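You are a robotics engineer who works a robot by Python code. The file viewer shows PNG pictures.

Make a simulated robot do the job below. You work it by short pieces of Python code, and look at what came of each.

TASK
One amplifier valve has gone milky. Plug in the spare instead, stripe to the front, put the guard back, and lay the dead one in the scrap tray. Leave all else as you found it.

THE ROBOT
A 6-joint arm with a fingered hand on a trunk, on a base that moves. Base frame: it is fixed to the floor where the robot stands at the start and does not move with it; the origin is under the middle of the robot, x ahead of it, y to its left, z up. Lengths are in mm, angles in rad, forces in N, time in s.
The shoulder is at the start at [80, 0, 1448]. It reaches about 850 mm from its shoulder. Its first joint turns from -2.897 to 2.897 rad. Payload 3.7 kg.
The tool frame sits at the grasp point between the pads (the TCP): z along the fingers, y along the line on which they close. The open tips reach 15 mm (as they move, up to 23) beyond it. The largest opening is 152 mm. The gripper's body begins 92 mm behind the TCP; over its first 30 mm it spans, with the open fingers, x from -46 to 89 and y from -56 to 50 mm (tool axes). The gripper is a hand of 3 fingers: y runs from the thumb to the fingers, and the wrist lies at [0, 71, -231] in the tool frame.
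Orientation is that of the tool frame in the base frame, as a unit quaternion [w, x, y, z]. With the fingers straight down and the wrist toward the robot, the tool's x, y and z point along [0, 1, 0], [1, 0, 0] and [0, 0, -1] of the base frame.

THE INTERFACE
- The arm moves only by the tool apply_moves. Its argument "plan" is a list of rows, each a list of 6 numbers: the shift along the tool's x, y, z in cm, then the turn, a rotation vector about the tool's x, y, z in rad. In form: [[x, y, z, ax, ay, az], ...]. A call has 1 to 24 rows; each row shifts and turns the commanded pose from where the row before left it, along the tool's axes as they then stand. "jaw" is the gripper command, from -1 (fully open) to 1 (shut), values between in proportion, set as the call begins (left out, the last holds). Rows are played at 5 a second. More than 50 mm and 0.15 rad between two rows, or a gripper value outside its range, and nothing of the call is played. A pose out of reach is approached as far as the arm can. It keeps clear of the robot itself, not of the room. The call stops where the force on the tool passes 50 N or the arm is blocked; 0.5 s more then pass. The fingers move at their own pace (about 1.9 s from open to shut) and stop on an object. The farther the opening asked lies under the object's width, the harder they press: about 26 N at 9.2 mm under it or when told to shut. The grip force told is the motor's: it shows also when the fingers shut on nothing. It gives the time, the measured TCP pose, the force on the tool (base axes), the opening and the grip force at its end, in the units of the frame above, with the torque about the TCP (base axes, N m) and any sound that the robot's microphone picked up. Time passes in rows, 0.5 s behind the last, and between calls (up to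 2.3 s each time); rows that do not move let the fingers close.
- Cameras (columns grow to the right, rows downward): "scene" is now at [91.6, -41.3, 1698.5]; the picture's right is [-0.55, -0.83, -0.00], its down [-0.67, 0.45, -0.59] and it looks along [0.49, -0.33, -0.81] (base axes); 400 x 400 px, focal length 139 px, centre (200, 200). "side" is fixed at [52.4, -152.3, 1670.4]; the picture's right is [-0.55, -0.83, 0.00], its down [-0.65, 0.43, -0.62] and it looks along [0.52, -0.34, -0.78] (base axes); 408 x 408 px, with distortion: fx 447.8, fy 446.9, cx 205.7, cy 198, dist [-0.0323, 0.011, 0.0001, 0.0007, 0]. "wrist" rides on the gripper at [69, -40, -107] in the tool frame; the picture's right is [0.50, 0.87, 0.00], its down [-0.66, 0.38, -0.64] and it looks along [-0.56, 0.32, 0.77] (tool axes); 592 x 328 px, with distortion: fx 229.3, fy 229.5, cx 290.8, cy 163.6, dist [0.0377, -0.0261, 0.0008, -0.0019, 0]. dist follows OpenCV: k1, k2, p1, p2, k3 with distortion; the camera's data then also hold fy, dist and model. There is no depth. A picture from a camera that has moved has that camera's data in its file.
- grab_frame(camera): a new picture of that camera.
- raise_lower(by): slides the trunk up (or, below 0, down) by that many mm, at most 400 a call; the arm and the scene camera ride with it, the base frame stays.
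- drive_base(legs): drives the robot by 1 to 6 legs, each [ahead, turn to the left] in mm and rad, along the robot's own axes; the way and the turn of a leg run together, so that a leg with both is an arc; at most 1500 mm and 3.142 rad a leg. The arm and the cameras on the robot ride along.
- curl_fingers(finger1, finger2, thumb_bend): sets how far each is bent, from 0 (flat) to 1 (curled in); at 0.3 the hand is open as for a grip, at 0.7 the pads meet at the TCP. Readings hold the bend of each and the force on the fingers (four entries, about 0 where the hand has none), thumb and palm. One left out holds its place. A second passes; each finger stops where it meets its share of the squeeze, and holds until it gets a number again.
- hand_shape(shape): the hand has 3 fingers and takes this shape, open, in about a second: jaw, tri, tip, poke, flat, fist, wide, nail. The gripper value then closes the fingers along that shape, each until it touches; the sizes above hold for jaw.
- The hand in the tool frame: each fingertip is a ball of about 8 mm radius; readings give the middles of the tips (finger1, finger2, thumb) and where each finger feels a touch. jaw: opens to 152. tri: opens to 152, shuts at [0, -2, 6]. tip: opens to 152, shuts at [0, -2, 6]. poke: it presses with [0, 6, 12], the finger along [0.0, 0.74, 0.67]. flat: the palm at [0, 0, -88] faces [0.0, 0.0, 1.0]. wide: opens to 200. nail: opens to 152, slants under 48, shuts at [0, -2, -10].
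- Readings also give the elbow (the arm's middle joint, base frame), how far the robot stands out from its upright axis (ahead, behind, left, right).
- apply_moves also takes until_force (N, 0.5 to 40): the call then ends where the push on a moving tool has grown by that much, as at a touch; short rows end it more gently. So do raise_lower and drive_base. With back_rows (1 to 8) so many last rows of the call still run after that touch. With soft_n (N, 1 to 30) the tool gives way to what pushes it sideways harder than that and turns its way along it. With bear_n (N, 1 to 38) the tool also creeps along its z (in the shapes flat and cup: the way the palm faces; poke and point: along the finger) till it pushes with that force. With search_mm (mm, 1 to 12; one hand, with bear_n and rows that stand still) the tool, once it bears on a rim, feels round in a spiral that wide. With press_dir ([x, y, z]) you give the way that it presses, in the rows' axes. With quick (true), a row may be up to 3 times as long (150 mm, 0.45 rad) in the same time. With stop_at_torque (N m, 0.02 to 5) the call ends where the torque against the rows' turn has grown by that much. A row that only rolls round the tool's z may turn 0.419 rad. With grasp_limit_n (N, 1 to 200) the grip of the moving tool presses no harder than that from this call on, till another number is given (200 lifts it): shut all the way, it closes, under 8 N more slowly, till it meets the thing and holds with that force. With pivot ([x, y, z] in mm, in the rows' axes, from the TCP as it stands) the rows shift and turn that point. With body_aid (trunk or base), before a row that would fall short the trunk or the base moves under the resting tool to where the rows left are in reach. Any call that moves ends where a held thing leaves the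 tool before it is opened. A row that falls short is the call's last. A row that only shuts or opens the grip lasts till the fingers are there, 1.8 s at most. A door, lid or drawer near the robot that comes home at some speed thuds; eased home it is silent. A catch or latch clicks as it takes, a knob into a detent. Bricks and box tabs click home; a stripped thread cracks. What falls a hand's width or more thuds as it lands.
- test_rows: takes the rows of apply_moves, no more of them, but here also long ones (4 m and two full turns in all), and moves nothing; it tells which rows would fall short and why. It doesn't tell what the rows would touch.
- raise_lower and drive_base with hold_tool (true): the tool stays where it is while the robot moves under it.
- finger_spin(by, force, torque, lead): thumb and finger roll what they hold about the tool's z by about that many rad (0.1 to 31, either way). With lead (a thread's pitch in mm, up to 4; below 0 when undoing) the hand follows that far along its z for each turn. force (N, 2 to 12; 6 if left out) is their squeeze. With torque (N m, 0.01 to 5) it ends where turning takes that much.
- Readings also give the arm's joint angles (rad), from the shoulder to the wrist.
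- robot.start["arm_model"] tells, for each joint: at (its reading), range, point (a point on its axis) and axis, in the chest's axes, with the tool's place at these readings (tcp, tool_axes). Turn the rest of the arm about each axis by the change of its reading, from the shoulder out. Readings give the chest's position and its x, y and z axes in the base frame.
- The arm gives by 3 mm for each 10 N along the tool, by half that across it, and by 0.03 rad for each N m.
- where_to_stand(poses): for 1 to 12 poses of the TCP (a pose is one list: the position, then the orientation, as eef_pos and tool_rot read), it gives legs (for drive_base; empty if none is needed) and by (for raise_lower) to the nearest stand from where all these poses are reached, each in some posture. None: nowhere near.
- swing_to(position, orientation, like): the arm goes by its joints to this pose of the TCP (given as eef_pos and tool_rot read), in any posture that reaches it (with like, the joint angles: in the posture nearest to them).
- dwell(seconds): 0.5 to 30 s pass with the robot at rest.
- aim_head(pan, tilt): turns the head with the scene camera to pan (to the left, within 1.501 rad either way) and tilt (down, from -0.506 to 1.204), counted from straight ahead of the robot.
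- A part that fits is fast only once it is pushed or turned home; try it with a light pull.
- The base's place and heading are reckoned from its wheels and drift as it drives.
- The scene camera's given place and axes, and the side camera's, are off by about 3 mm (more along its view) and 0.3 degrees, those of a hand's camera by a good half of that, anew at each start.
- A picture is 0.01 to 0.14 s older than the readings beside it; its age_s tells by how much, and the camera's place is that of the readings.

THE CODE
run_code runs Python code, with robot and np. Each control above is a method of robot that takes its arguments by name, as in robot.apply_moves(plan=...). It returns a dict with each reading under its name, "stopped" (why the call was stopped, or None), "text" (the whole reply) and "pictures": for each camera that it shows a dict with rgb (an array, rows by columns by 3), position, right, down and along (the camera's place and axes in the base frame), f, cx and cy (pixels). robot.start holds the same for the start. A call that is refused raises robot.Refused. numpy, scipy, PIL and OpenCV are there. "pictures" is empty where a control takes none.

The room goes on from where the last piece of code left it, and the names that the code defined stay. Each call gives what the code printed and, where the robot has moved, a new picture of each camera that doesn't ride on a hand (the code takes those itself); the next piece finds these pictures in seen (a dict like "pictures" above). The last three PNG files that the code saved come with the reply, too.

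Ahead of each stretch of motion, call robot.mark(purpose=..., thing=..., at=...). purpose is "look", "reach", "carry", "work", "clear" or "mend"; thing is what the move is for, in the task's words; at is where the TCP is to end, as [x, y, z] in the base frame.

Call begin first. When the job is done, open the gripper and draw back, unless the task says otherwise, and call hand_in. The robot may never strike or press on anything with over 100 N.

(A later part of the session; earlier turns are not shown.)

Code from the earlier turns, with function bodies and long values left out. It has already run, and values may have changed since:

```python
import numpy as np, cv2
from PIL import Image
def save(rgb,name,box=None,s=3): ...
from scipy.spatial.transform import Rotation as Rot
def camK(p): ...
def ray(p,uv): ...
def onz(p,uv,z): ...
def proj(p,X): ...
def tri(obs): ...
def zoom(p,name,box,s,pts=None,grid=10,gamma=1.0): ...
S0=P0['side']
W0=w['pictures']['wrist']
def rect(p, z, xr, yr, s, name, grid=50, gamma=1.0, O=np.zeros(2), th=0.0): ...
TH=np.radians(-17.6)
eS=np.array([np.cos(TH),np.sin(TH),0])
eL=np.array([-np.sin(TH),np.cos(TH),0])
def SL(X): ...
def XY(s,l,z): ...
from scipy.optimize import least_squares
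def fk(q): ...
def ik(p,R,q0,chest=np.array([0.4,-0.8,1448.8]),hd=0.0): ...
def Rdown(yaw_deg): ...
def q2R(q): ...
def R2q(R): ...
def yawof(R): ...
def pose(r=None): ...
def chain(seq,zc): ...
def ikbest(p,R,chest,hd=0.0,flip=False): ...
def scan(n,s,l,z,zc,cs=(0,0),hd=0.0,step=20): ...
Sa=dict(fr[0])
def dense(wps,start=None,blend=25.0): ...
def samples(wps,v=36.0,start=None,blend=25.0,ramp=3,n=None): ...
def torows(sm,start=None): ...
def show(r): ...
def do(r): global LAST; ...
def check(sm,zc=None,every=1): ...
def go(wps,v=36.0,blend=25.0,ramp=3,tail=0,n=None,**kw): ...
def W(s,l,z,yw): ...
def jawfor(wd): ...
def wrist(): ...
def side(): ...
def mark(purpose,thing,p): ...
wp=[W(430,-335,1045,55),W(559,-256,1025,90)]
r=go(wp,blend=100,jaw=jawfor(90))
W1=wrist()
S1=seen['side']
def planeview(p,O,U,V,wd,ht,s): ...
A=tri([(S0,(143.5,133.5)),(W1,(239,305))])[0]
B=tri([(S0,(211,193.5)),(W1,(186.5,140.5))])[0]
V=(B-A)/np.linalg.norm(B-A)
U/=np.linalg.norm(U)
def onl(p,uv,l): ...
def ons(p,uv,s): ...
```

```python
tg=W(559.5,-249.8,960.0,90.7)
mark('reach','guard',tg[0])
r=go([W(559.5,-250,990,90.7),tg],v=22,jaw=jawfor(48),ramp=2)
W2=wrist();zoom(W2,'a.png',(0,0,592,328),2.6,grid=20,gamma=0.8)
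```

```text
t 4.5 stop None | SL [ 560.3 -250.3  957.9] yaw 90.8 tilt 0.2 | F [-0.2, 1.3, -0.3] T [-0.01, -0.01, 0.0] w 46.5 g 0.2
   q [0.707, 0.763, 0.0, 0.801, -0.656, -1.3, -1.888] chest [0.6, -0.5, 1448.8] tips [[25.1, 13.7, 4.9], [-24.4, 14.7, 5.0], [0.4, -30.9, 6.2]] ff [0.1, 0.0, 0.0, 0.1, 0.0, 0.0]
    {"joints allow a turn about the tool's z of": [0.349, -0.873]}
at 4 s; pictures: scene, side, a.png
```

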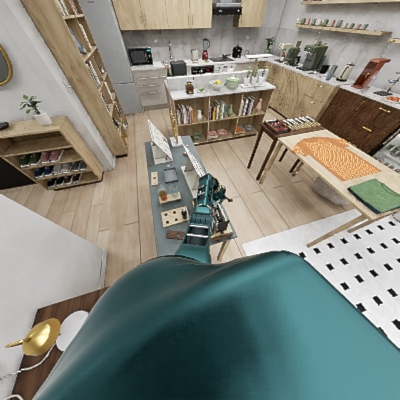

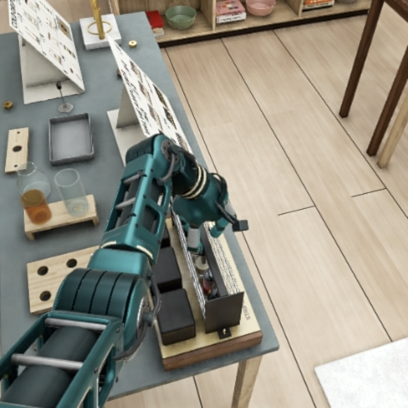

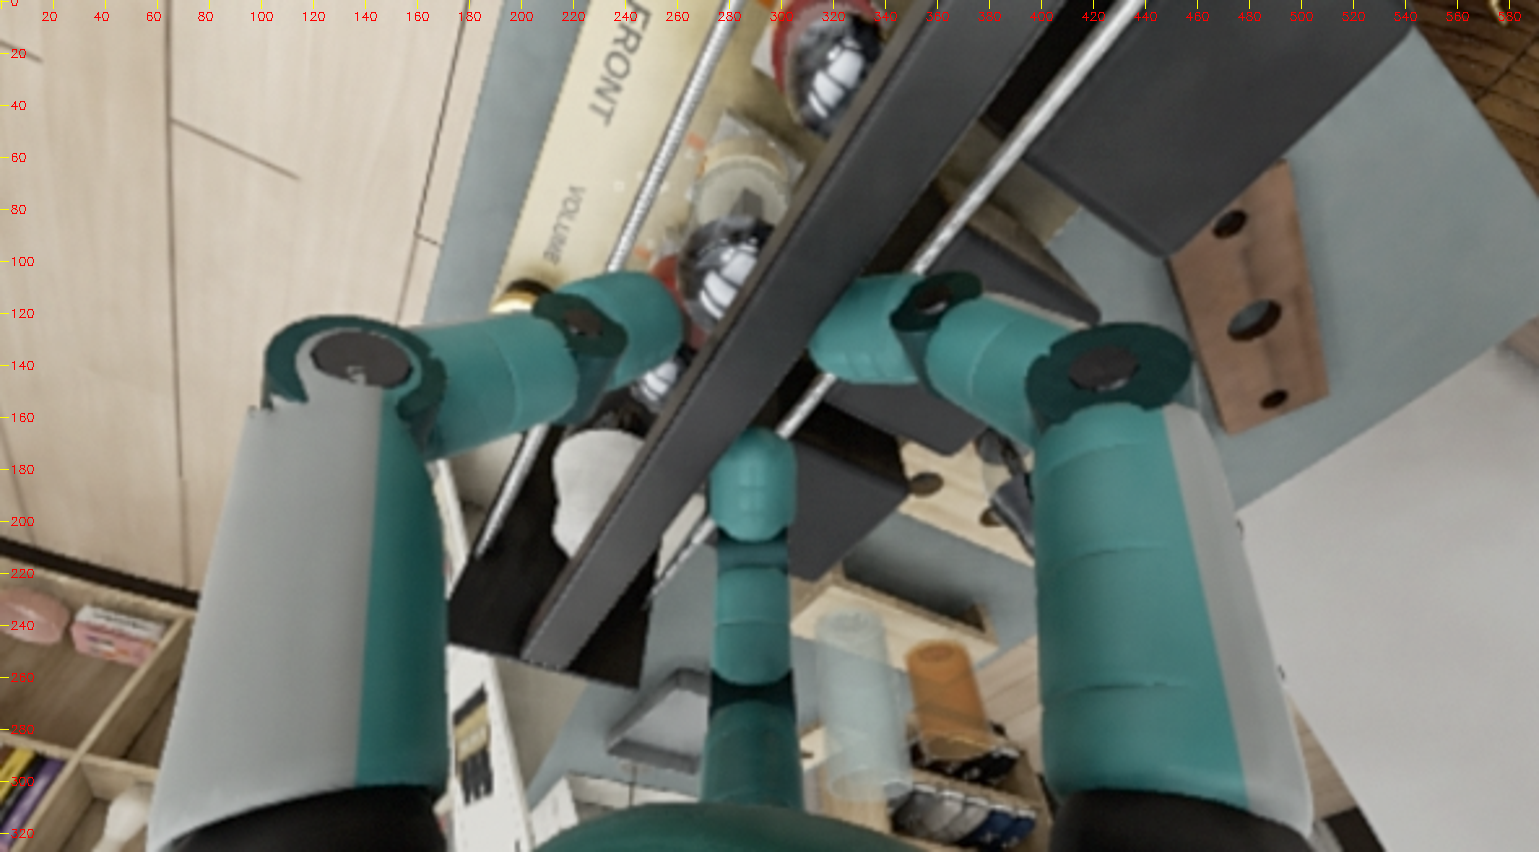

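```python
zoom(W2,'a.png',(230,0,410,200),6,gamma=0.6)
for uv in [(351.5,0),(367,0),(300,86),(311,86)]: print(uv,SL(onl(W2,uv,-262)).round(1))
for uv in [(408,0),(350,80)]: print(uv,SL(onl(W2,uv,-247.5)).round(1))
for n,obs in [('bar far R',[(W0,(577.5,242)),(W1,(227.5,197.5)),(W2,(202,253))]),('bar far L',[(W1,(239.5,201.5)),(W2,(217,257))]),('plate far L',[(W1,(261,210)),(W2,(245,264))])]:
    X,e=tri(obs);print(n,SL(X).round(1),e)
```

```text
(351.5, 0) [ 487.6 -262.   940.8]
(367, 0) [ 485.5 -262.   962. ]
(300, 86) [ 530.  -262.   945.2]
(311, 86) [ 521.7 -262.   963.1]
(408, 0) [ 477.2 -247.5  957.6]
(350, 80) [ 511.2 -247.5  960. ]
bar far R [ 699.1 -259.9  958.9] [array([ 1.1, -1. ]), array([-0.4, -0. ]), array([-1.8,  0.2])]
bar far L [ 699.5 -244.7  958.1] [array([0.1, 0. ]), array([-0.1, -0. ])]
plate far L [ 705.2 -215.   954.7] [array([-0., -0.]), array([ 0.1, -0. ])]
at 4 s; pictures: a.png
```

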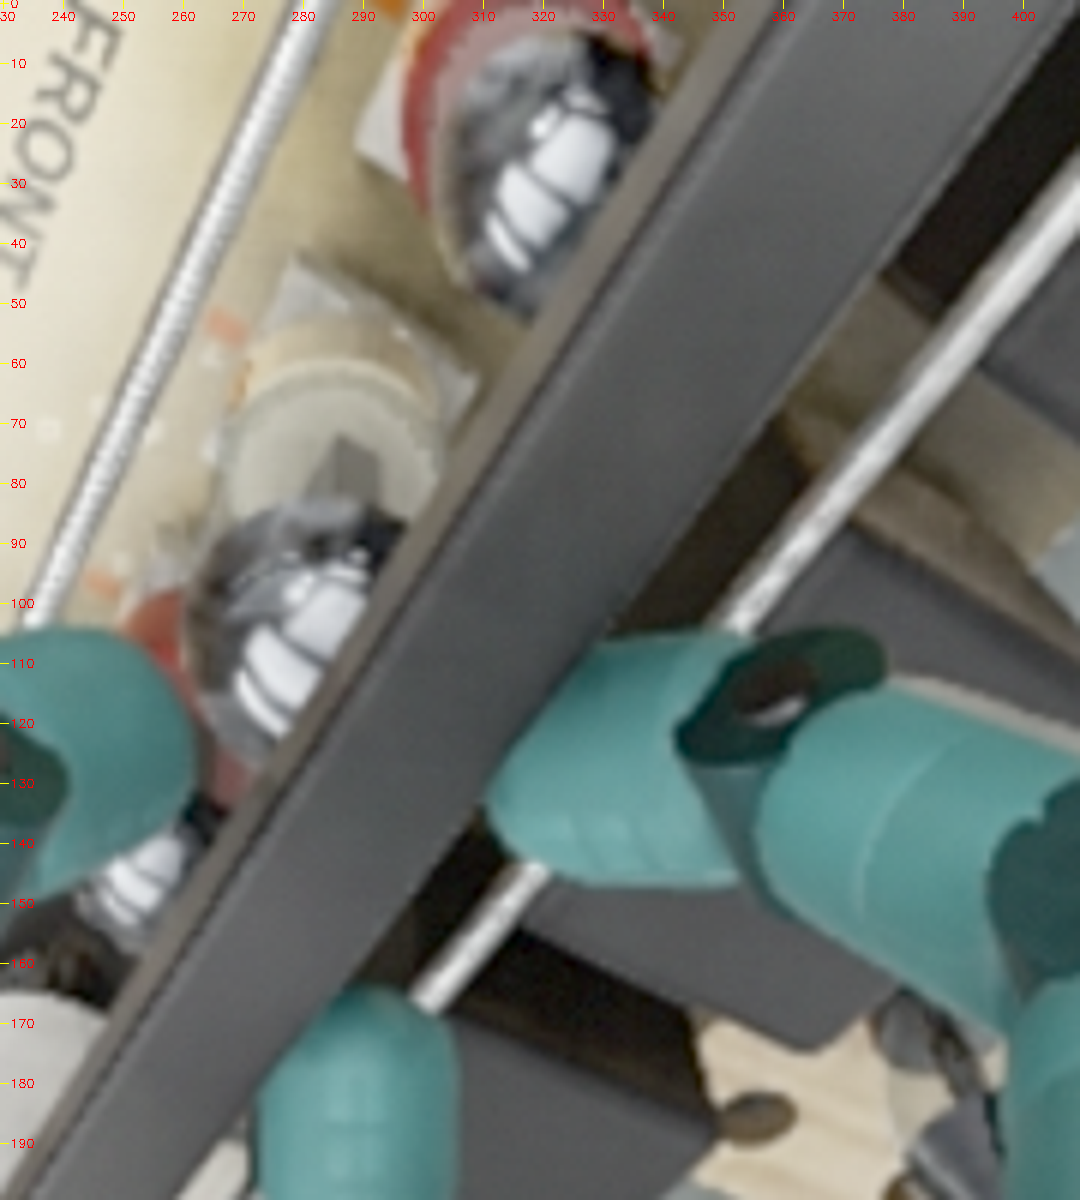

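```python
mark('reach','guard',pose()[0])
r=do(robot.apply_moves(plan=[[0]*6]*3,jaw=1.0))
W3=wrist();zoom(W3,'a.png',(0,0,592,328),2.6,grid=20,gamma=0.8)
```

```text
t 6.5 stop None | SL [ 559.7 -250.   957.8] yaw 90.8 tilt 0.2 | F [-1.0, 2.3, 0.7] T [-0.02, 0.01, -0.02] w 18.3 g 25.8
   q [0.705, 0.763, 0.0, 0.801, -0.656, -1.302, -1.887] chest [0.2, -0.4, 1448.8] tips [[11.6, 6.4, 7.6], [-12.6, 6.9, 3.5], [-0.4, -20.8, 6.9]] ff [10.6, 2.2, 0.1, 0.1, 11.5, 0.1]
    {'mean force': [-0.12, 0.86, 0.33], 'touch': [[9.6, -0.7, 8.0], [-12.1, 0.4, 3.0], [-0.6, -16.5, 5.7]], "joints allow a turn about the tool's z of": [0.349, -0.873]}
at 7 s; pictures: scene, side, a.png
```

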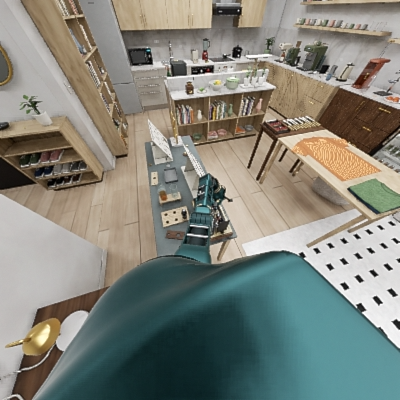

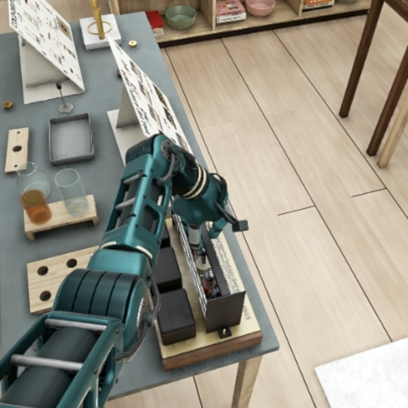

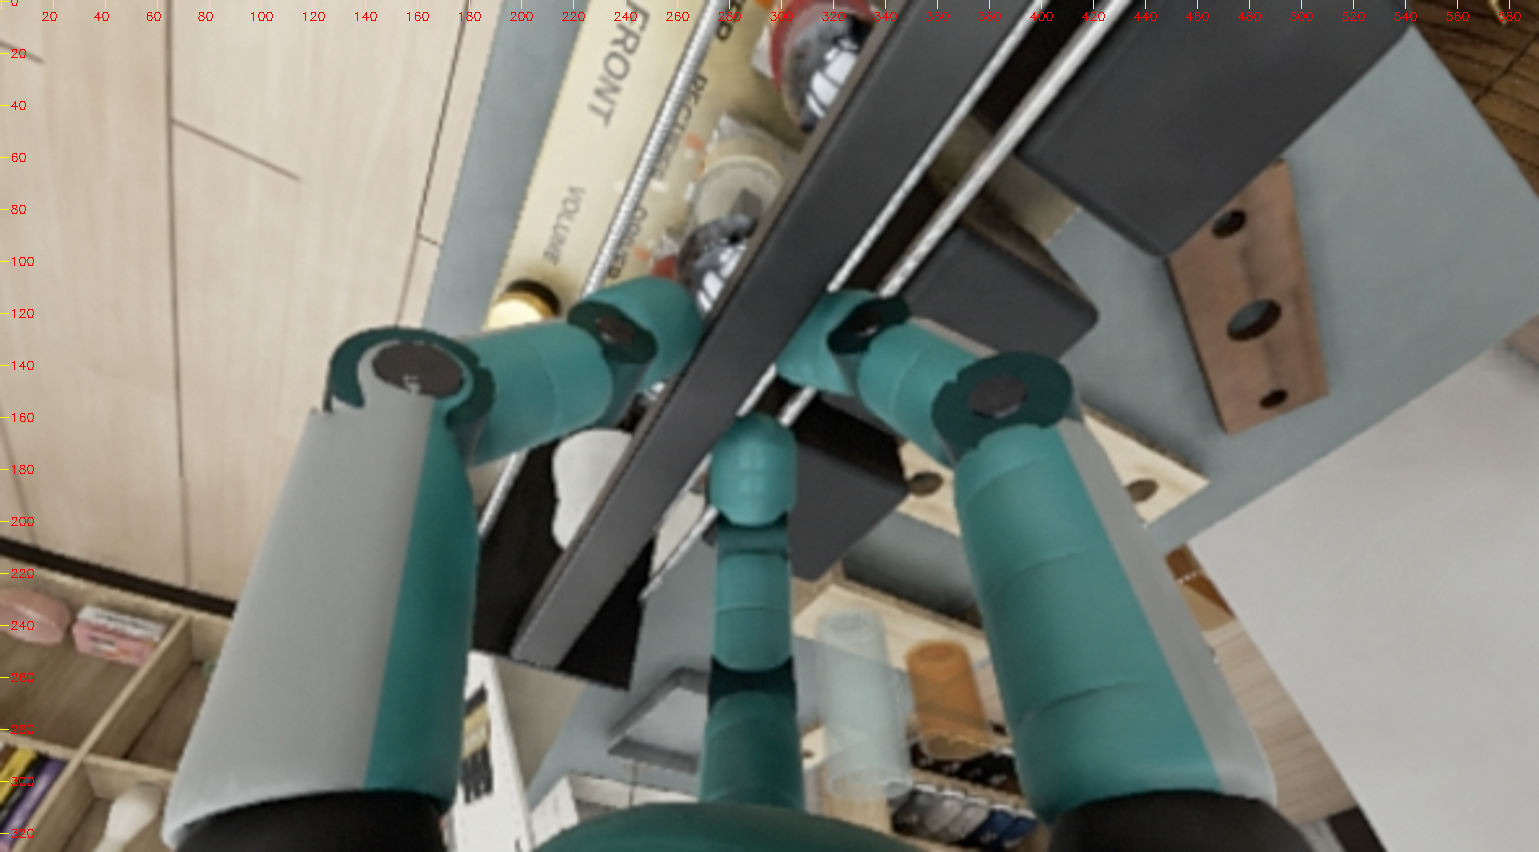

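```python
GRIP0=pose()
mark('carry','guard',XY(559.7,-251,985))
r=go([W(559.7,-251,985,90.8)],v=8,ramp=2,tail=0,until_force=15)
W4=wrist();zoom(W4,'a.png',(0,0,592,328),2.6,grid=20,gamma=0.8)
S4=side();zoom(S4,'b.png',(150,190,290,380),6,gamma=0.7)
```

```text
t 8.2 stop None | SL [ 560.4 -249.9  986. ] yaw 90.8 tilt 0.1 | F [-0.5, -0.4, -4.7] T [0.02, -0.02, 0.02] w 18.4 g 26.1
   q [0.709, 0.756, 0.0, 0.922, -0.639, -1.389, -1.962] chest [0.6, -0.3, 1447.9] tips [[4.4, 3.1, 5.0], [-6.7, 4.7, 0.6], [-0.3, -22.9, 7.2]] ff [23.8, 15.0, 0.0, 0.1, 31.6, 0.0]
    {'touch': [[4.0, -1.4, 5.5], [-4.9, -0.9, 5.8], [1.0, -18.0, 7.6]], "joints allow a turn about the tool's z of": [0.524, -0.873]}
at 8 s; pictures: scene, side, a.png, b.png
```

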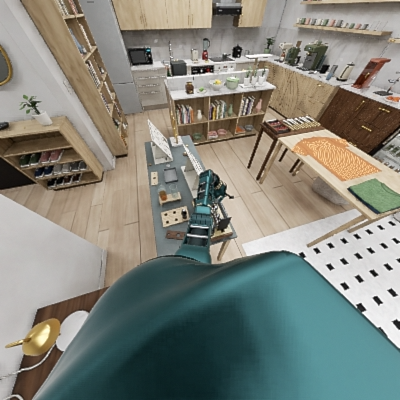

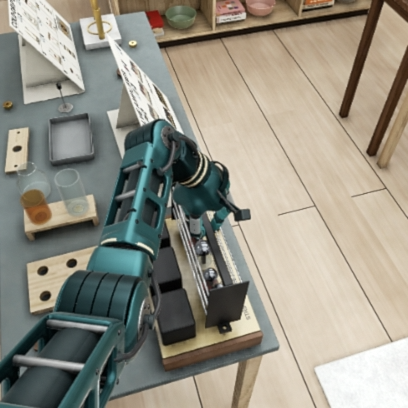

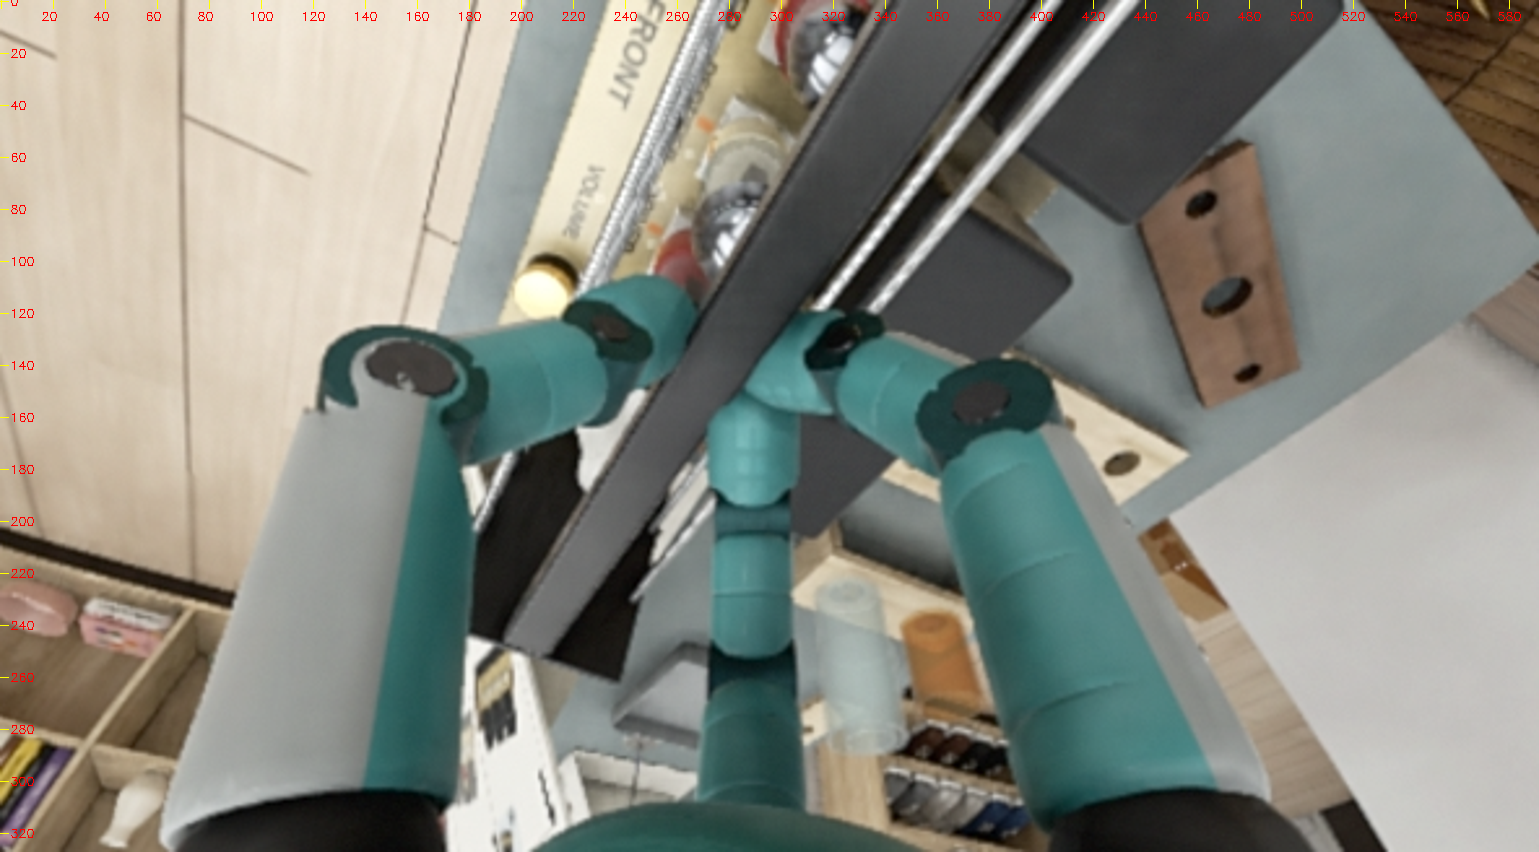

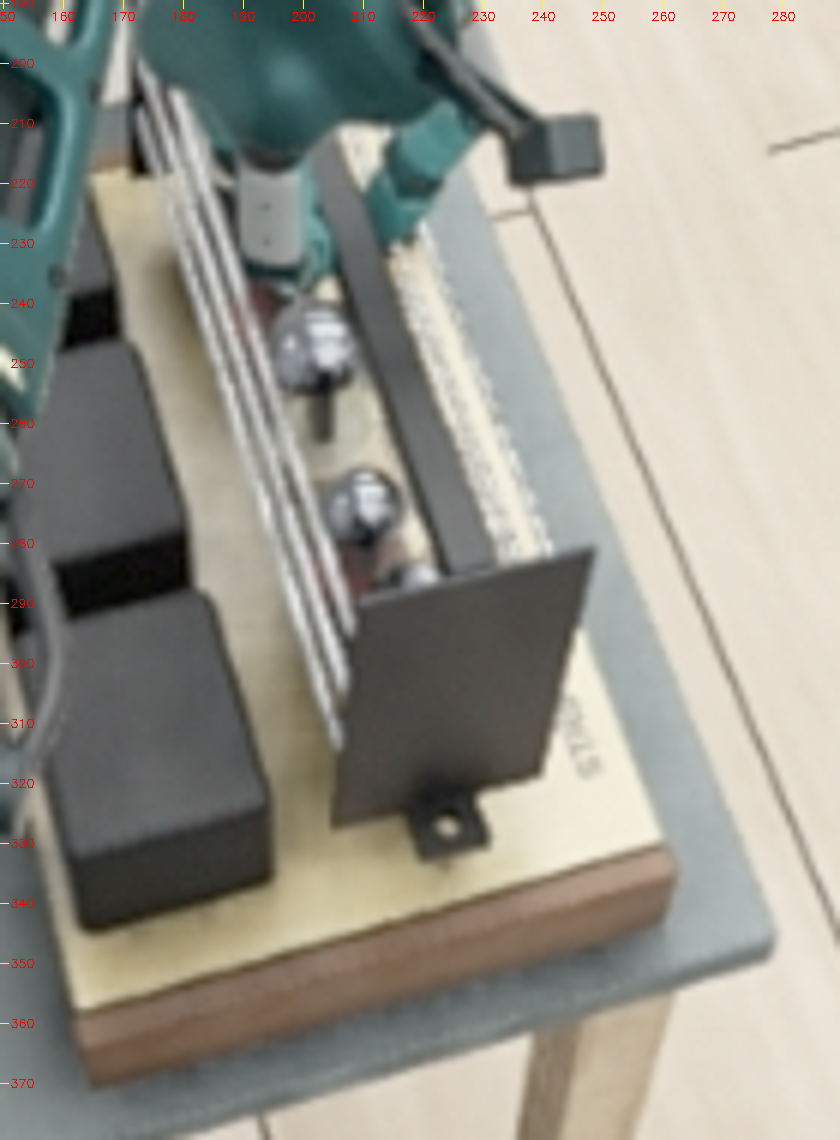

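```python
def gpt(a,b,c): return np.array([a,b,c],float)
GC=XY(559.5,-254.6,953); Rg0=Rot.from_euler('z',TH+np.radians(0.7)).as_matrix()
def gfit(obs,x0=None,C=None,Rg=None):
    C=GC if C is None else C; Rg=Rg0 if Rg is None else Rg
    def f(x):
        R=Rg@Rot.from_rotvec(x[3:]).as_matrix()
        return np.concatenate([proj(p,C+Rg@x[:3]+R@m)[0]-uv for p,m,uv in obs])
    r=least_squares(f,np.zeros(6) if x0 is None else x0,x_scale=[1,1,1,.01,.01,.01])
    print('shift',r.x[:3].round(1),'roll,pitch,yaw deg',np.degrees(r.x[3:]).round(2),'res',r.fun.round(1))
    return r.x
def loc(X): return Rg0.T@(X-GC)
nTL=loc(ons(S1,(205.3,301),424));nTR=loc(ons(S1,(243,291.5),424));nBL=loc(ons(S1,(205.2,332.5),424));nBR=loc(ons(S1,(238.8,323.5),424))
fL=loc(ons(W2,(245,264),696));fbR=loc(ons(W2,(202,253),696));fbL=loc(ons(W2,(217,257),696))
print(nTL,nTR,nBL,nBR,fL,fbR,fbL)
x=gfit([(S4,nTL,(209.5,289.5)),(S4,nTR,(248.3,280.5)),(S4,nBL,(204.8,327.5)),(S4,nBR,(239.5,318.5)),(W4,fL,(238.5,261.5)),(W4,fbR,(193,246)),(W4,fbL,(210,252))])
zoom(W4,'a.png',(170,170,290,290),8,gamma=0.6)
zoom(W2,'b.png',(170,170,290,290),8,gamma=0.6)
```

```text
[-135.088   34.576    6.012] [-135.924  -33.887    4.582] [-135.084   34.912 -134.326] [-135.934  -34.726 -135.297] [136.934  34.663   6.486] [136.437  -6.029   6.835] [136.603   7.577   6.879]
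shift [ 0.2 -8.5 30.4] roll,pitch,yaw deg [ 3.88  2.33 -0.65] res [ 0.  -0.5  0.1  0.7  0.1 -0.4  0.2  0.8 -1.2 -0.4  1.7  0.8 -0.6 -0.1]
at 8 s; pictures: a.png, b.png
```

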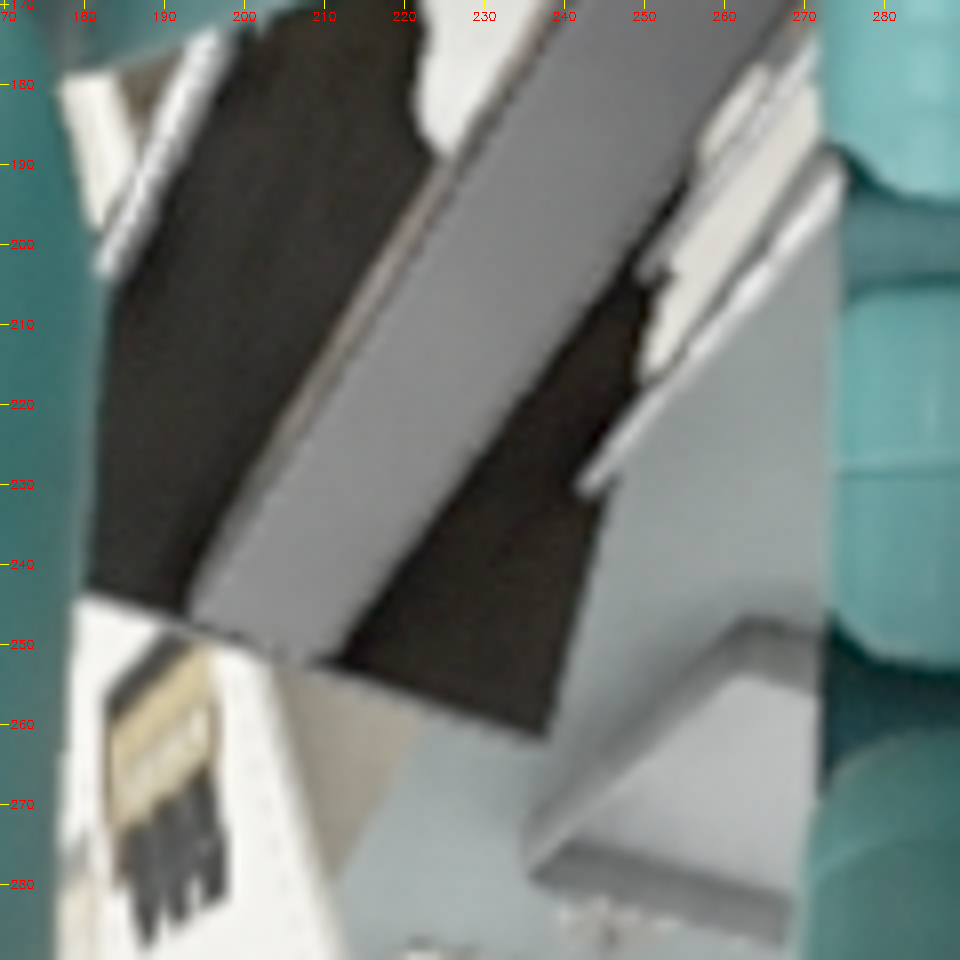

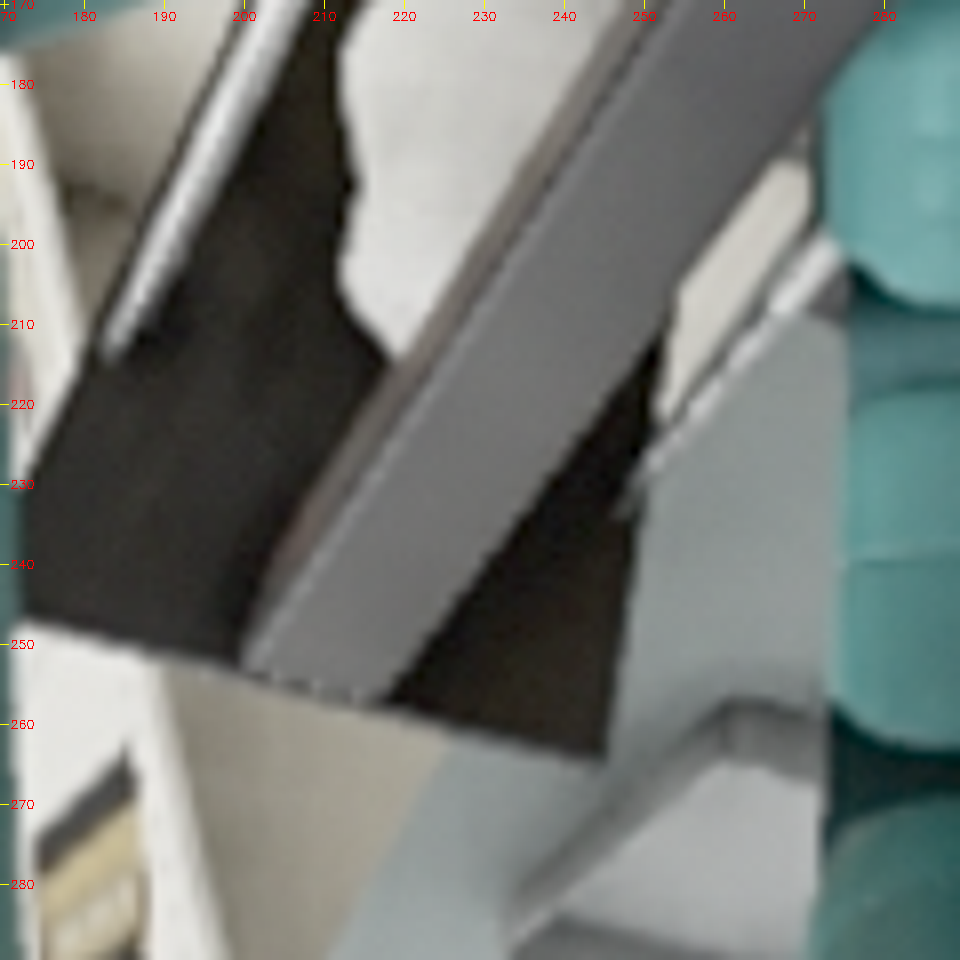

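```python
wp=[W(562,-247,1020,90.8),W(562,-247,1115,90.8),W(505,-90,1105,130),W(462,38,1060,158),W(462,38,945,158)]
sm=samples(wp,v=36,blend=30);print(len(sm));check(sm,every=2)
# guard corners along the path
p,R=pose()
Gc=GC+Rg0@x[:3];Gr=Rg0@Rot.from_rotvec(x[3:]).as_matrix()
GinT=(R.T@(Gc-p),R.T@Gr)
cor=np.array([[a,b,-136] for a in(-137,137) for b in(-35,35)]+[[-155,0,-136],[155,0,-136]])
for a,b in sm[::2]+[sm[-1]]:
    Xc=(a+b@GinT[0])+cor@(b@GinT[1]).T
    print([tuple(int(v) for v in SL(k)) for k in Xc])
```

```text
19
0 [ 561. -249.  998.] 91 [ 0.71  0.76  0.    0.97 -0.64 -1.43 -1.98] 0.0 elb [ 316.  -76. 1224.]
2 [ 562. -247. 1056.] 91 [ 0.7   0.78  0.    1.13 -0.63 -1.59 -2.1 ] 0.0 elb [ 322.  -77. 1231.]
4 [ 559. -238. 1114.] 93 [ 0.69  0.82  0.    1.3  -0.63 -1.73 -2.23] 0.0 elb [ 330.  -77. 1239.]
6 [ 539. -185. 1111.] 106 [ 0.62  0.67  0.    1.58 -0.58 -1.78 -2.43] 0.0 elb [ 306.  -49. 1203.]
8 [ 520. -131. 1108.] 120 [ 0.54  0.56  0.    1.81 -0.51 -1.81 -2.58] 0.0 elb [ 281.  -23. 1177.]
10 [ 500.  -76. 1100.] 133 [ 0.44  0.45  0.    1.98 -0.44 -1.83 -2.7 ] 0.0 elb [ 255.    1. 1156.]
12 [ 480.  -15. 1079.] 146 [ 0.31  0.33  0.    2.08 -0.37 -1.79 -2.76] 0.0 elb [ 221.   24. 1137.]
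14 [ 462.   37. 1049.] 158 [ 0.19  0.22  0.    2.12 -0.32 -1.7  -2.78] 0.0 elb [ 186.   38. 1123.]
16 [462.  38. 980.] 158 [ 0.18  0.12  0.    1.96 -0.32 -1.45 -2.7 ] 0.0 elb [ 153.   34. 1114.]
18 [462.  38. 945.] 158 [ 0.18  0.09  0.    1.86 -0.33 -1.33 -2.66] 0.0 elb [ 142.   33. 1111.]
[(417, -288, 862), (417, -218, 867), (691, -287, 851), (691, -217, 856), (399, -253, 865), (709, -252, 853)]
[(418, -286, 921), (418, -216, 926), (692, -285, 909), (692, -215, 914), (400, -251, 924), (710, -250, 911)]
[(417, -282, 978), (414, -212, 983), (690, -271, 967), (687, -201, 971), (397, -248, 982), (707, -235, 968)]
[(411, -261, 976), (393, -193, 981), (675, -187, 964), (656, -119, 969), (385, -232, 979), (683, -148, 966)]
[(413, -234, 973), (379, -173, 977), (652, -102, 961), (619, -40, 965), (380, -213, 976), (651, -62, 962)]
[(420, -201, 965), (373, -149, 970), (622, -16, 953), (575, 34, 958), (383, -187, 968), (612, 21, 955)]
[(431, -155, 943), (373, -115, 948), (585, 71, 932), (527, 110, 936), (392, -150, 947), (566, 105, 933)]
[(442, -110, 914), (378, -82, 919), (548, 141, 903), (484, 169, 907), (403, -113, 917), (523, 172, 904)]
[(442, -109, 845), (378, -82, 850), (548, 143, 833), (483, 170, 838), (403, -112, 848), (522, 173, 835)]
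[(442, -109, 810), (378, -82, 815), (548, 143, 798), (483, 170, 803), (403, -112, 813), (522, 173, 800)]
[(442, -109, 810), (378, -82, 815), (548, 143, 798), (483, 170, 803), (403, -112, 813), (522, 173, 800)]
at 8 s; pictures: none, as the robot has not moved
```

```python
wp=[W(562,-247,1020,90.8),W(562,-247,1115,90.8),W(507,-90,1108,130),W(466,42,1070,158),W(466,42,935,158)]
mark('carry','guard',XY(466,42,905))
r=go(wp,v=32,blend=30)
W5=wrist();zoom(W5,'a.png',(0,0,592,328),2.6,grid=20,gamma=0.8)
S5=side();zoom(S5,'b.png',(0,165,290,408),4,gamma=0.7)
```

```text
t 13.2 stop None | SL [466.6  39.5 936.2] yaw 158.0 tilt 0.0 | F [-0.4, -0.6, -3.8] T [-0.01, 0.02, -0.03] w 18.8 g 26.2
   q [0.18, 0.099, 0.0, 1.815, -0.332, -1.299, -2.642] chest [0.7, 0.1, 1447.9] tips [[5.1, 3.1, 3.9], [-6.0, 4.3, 0.3], [-0.3, -22.9, 7.2]] ff [27.6, 0.0, 0.0, 0.0, 29.3, 0.0]
    {'touch': [[3.2, -0.5, 3.9], None, [-0.3, -17.4, 5.6]], "joints allow a turn about the tool's z of": [1.396, -0.175]}
at 13 s; pictures: scene, side, a.png, b.png
```

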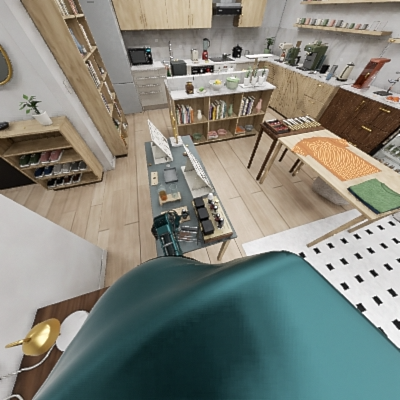

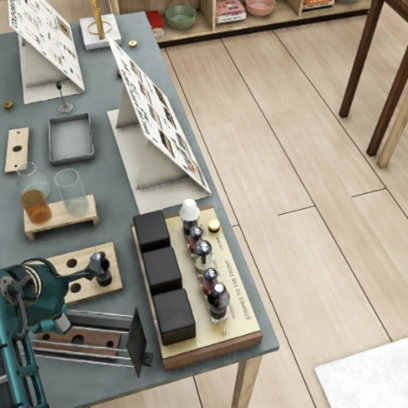

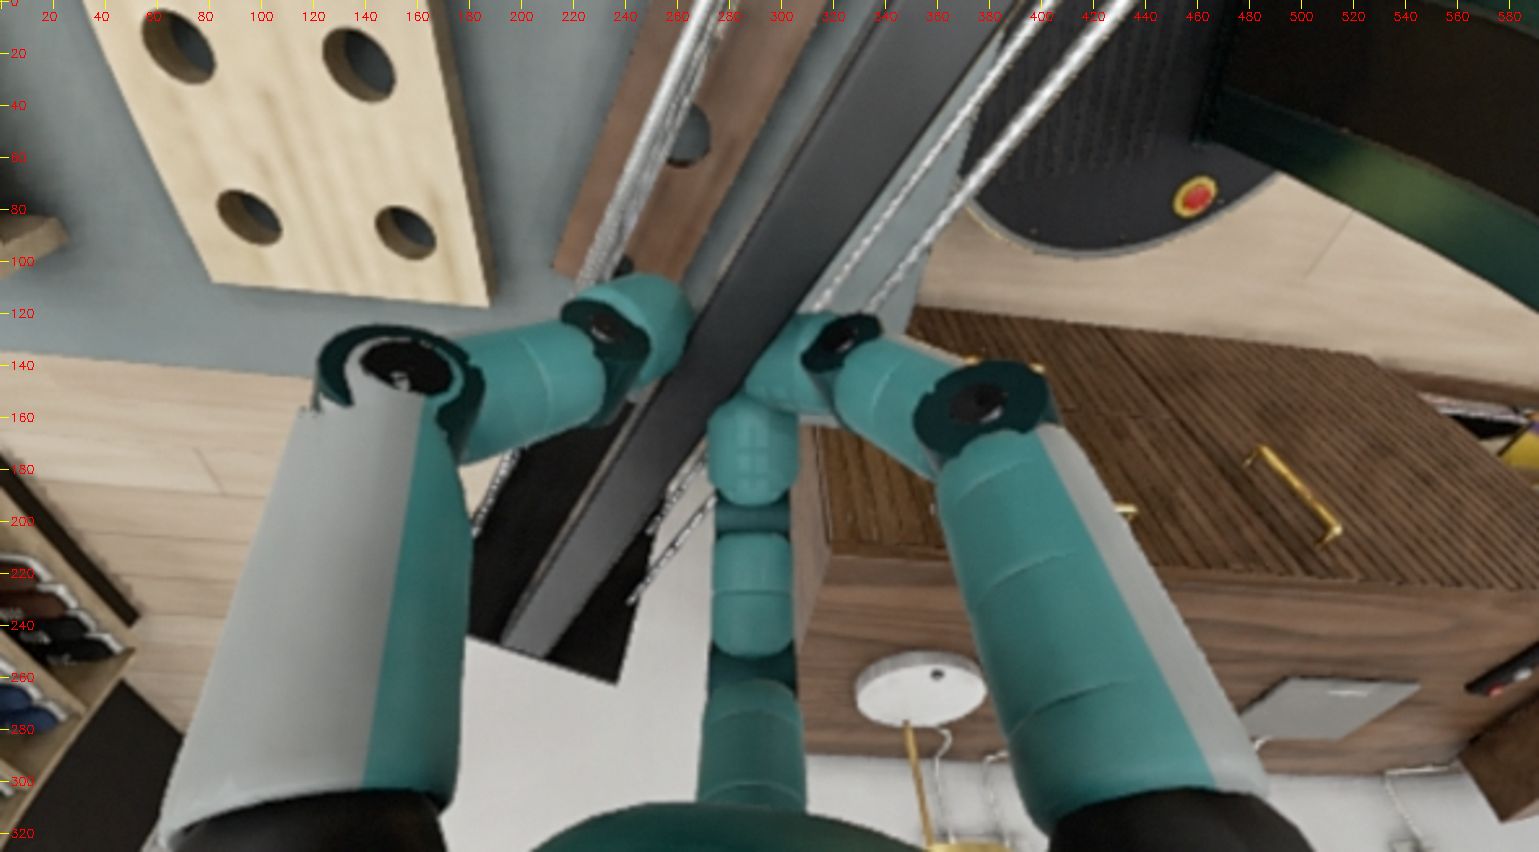

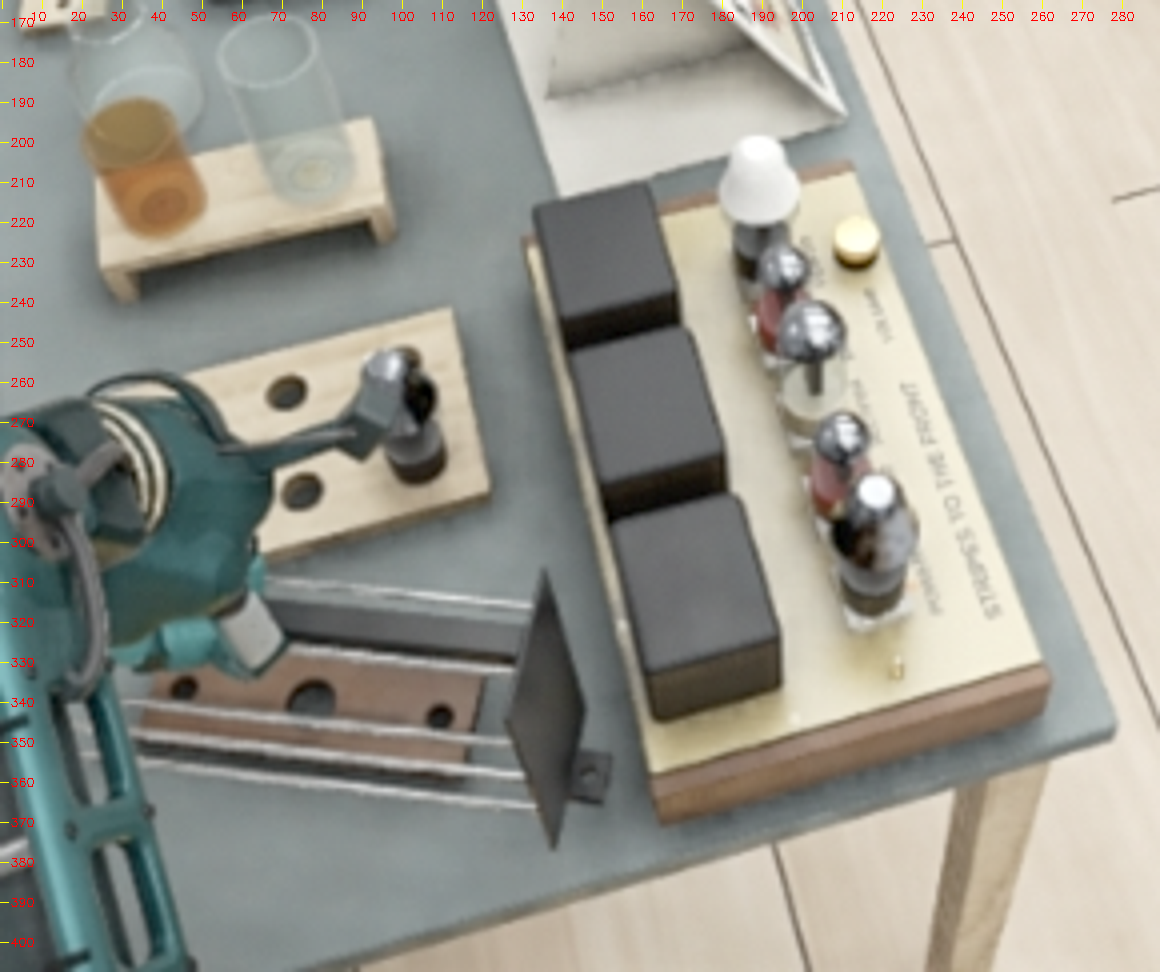

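```python
Rg1=Rot.from_euler('z',TH+np.radians(68)).as_matrix();C1=XY(478,37,933)
x=gfit([(S5,nTL,(126,344)),(S5,nTR,(135.5,306)),(S5,nBL,(137.7,376.5)),(S5,nBR,(145.5,342)),(W5,fL,(237,262.5)),(W5,fbR,(192.5,246)),(W5,fbL,(209.5,253))],C=C1,Rg=Rg1)
Gc=C1+Rg1@x[:3];Gr=Rg1@Rot.from_rotvec(x[3:]).as_matrix()
print(SL(Gc),[SL(Gc+Gr@k).round() for k in cor])
for n,obs in [('rack near L top',[(S0,(30,312.3)),(W5,(188,117))]),('rack far L',[(S0,(26.3,263.3)),(W1,(401.5,197)),(W5,(81.5,107.5))]),('hole far L',[(S0,(42.3,270)),(W1,(400,184.5)),(W5,(95.5,82.5))]),('hole near L',[(S0,(45,295.5)),(W1,(424,164)),(W5,(155.5,88.5))]),('hole near M',[(S0,(75,287.3)),(W1,(401,151)),(W5,(137.5,24))]),('hole far M',[(S0,(71.3,262.7)),(W1,(376,174.5)),(W5,(68,17))]),
 ('table corner R',[(S5,(277.5,346)),(W0,(357.5,67.5))]),('amp bot R',[(S5,(260.5,343)),(W0,(388,62))])]:
    X,e=tri(obs);print(n,SL(X).round(1),e)
print('table L edge',[SL(onz(W5,uv,765)).round() for uv in [(0,135),(120,144.5)]],'near edge',[SL(onz(W5,uv,765)).round() for uv in [(378,30),(352,118)]])
print('cabinet floor line',[SL(onz(W5,uv,0)).round() for uv in [(352,117),(524,135)]])
for z in (100,150,200,250,300): print('base rim',z,[SL(onz(W5,uv,z)).round()[:2] for uv in [(370,78),(390,93),(420,99),(455,90),(493,68)]],[round(np.hypot(*onz(W5,uv,z)[:2])) for uv in [(370,78),(390,93),(420,99),(455,90),(493,68)]])
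for z in (600,650,700): print('cab top',z,[SL(onz(W5,uv,z)).round()[:2] for uv in [(320,213),(590,225),(310,290)]])
```

```text
shift [-3.1  0.7 -0.2] roll,pitch,yaw deg [ 4.48  1.98 -0.82] res [-0.1 -0.9  0.4  0.9 -0.1 -0.   0.4  0.1 -0.6 -0.6  1.4  1.3 -0.9 -0.5]
[476.165  34.415 932.833] [array([ 444., -106.,  799.]), array([379., -79., 805.]), array([550., 147., 790.]), array([485., 174., 795.]), array([ 405., -109.,  803.]), array([524., 177., 792.])]
rack near L top [586.6 123.3 774.3] [array([-0.3, -0.6]), array([ 1. , -0.4])]
rack far L [709.7 124.8 779.2] [array([-0. , -0.7]), array([0.2, 0.3]), array([ 1.8, -0.6])]
hole far L [681.8  90.2 779.1] [array([-0.1, -0.6]), array([ 0.1, -0.1]), array([ 1.2, -0.2])]
hole near L [616.7  88.7 777.6] [array([-0.2, -0.8]), array([-0. , -0.1]), array([ 1.4, -0.1])]
hole near M [616.9  22.4 779.8] [array([ 0. , -0.5]), array([-0.2,  0.6]), array([2.5, 0.1])]
hole far M [685.6  25.2 777.3] [array([-0.2, -1. ]), array([ 0.3, -0.5]), array([ 1.4, -0.2])]
table corner R [ 383.2 -368.4  736.3] [array([-0.1,  1. ]), array([0.3, 1.3])]
amp bot R [ 390.7 -329.7  769.7] [array([ 0. , -0.2]), array([-0. , -0.3])]
table L edge [array([863., 195., 765.]), array([695., 190., 765.])] near edge [array([378.,  -4., 765.]), array([372., 100., 765.])]
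cabinet floor line [array([ 87., 480.,   0.]), array([-862.,  457.,    0.])]
base rim 100 [array([107., 249.]), array([ -0., 298.]), array([-140.,  307.]), array([-266.,  249.]), array([-363.,  144.])] [271, 298, 337, 364, 391]
base rim 150 [array([126., 234.]), array([ 25., 281.]), array([-107.,  288.]), array([-226.,  234.]), array([-319.,  134.])] [266, 282, 308, 325, 346]
base rim 200 [array([146., 219.]), array([ 50., 263.]), array([-75., 270.]), array([-187.,  218.]), array([-274.,  124.])] [263, 267, 280, 288, 301]
base rim 250 [array([166., 203.]), array([ 76., 245.]), array([-42., 252.]), array([-148.,  203.]), array([-230.,  115.])] [262, 256, 255, 251, 257]
base rim 300 [array([185., 188.]), array([101., 227.]), array([ -9., 233.]), array([-108.,  188.]), array([-185.,  105.])] [264, 248, 233, 217, 213]
cab top 600 [array([307., 513.]), array([-622.,  457.]), array([ 228., 1072.])]
cab top 650 [array([326., 451.]), array([-498.,  401.]), array([256., 947.])]
cab top 700 [array([345., 389.]), array([-374.,  345.]), array([284., 821.])]
at 13 s; pictures: none, as the robot has not moved
```

```python
p,R=pose()
GinT=(R.T@(Gc-p),R.T@Gr)
def toolfor(Gpos,Grot,GinT):
    Rt=Grot@GinT[1].T;return Gpos-Rt@GinT[0],Rt
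Rpk=Rot.from_euler('z',TH+np.radians(67.5)).as_matrix()
a=toolfor(XY(468,35,912),Rpk,GinT);b=toolfor(XY(468,35,892),Rpk,GinT)
mark('carry','guard',b[0]+[0,0,9])
sm=samples([a],v=8,ramp=2)+[(a[0]+(b[0]-a[0])*k/8,a[1]) for k in range(1,9)]
r=do(robot.apply_moves(plan=torows(sm),until_force=5))
print(r['text'][:400])
W6=wrist();zoom(W6,'a.png',(0,0,592,328),2.6,grid=20,gamma=0.8)
S6=side();zoom(S6,'b.png',(0,240,200,408),5,gamma=0.7)
```

```text
t 16.3 stop stopped in row 12: the force on the tool changed by as much as was asked; the commanded pose now lies on the row's line, as far along as the tool got | SL [458.4  39.5 900.6] yaw 158.2 tilt 4.8 | F [0.4, -0.1, -3.4] T [0.02, 0.06, 0.01] w 18.6 g 26.1
   q [0.166, 0.003, 0.0, 1.775, -0.377, -1.093, -2.555] chest [1.0, 0.2, 1447.9] tips [[4.1, 2.9, 4.3], [-6.0, 4.3, 0.3], [-0.3, -22.9, 7.2]] ff [28.2, 0.0, 0.0, 0.1, 30.8, 0.0]
    {'touch': [[2.2, -1.0, 3.2], None, [0.1, -18.2, 5.8]], "joints allow a turn about the tool's z of": [1.571, -0.175], 'stopped in row 12': "the force on the tool changed by as much as was asked; the commanded pose now lies on the row's line, as far along as the tool got"}
time: 16.3
eef_pos: [448.9, -101.0, 900.6]
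tool_rot: [0.031, -0.428, 0.903, -0.028]
contact_force: [0.4, -0.1, -3.4]
torque: [0.02, 0.06, 0.01]
width: 18.6
grip_force: 26.1
shape: jaw
bend: [0.72, 0.72, 0.63]
finger forces: [28.2, 0.0, 0.0, 0.1, 30.8, 0.0]
fingertips: [[4.1, 2.9, 4.3], [-6.0, 4.3, 0.3], [-0.3, -22.9, 7.2]]
touch: [[2.2, -1.0, 3.2], -, [0.1, -18.2, 5.8]]
joint angles: [0.166, 0.003
at 16 s; pictures: scene, side, a.png, b.png
```

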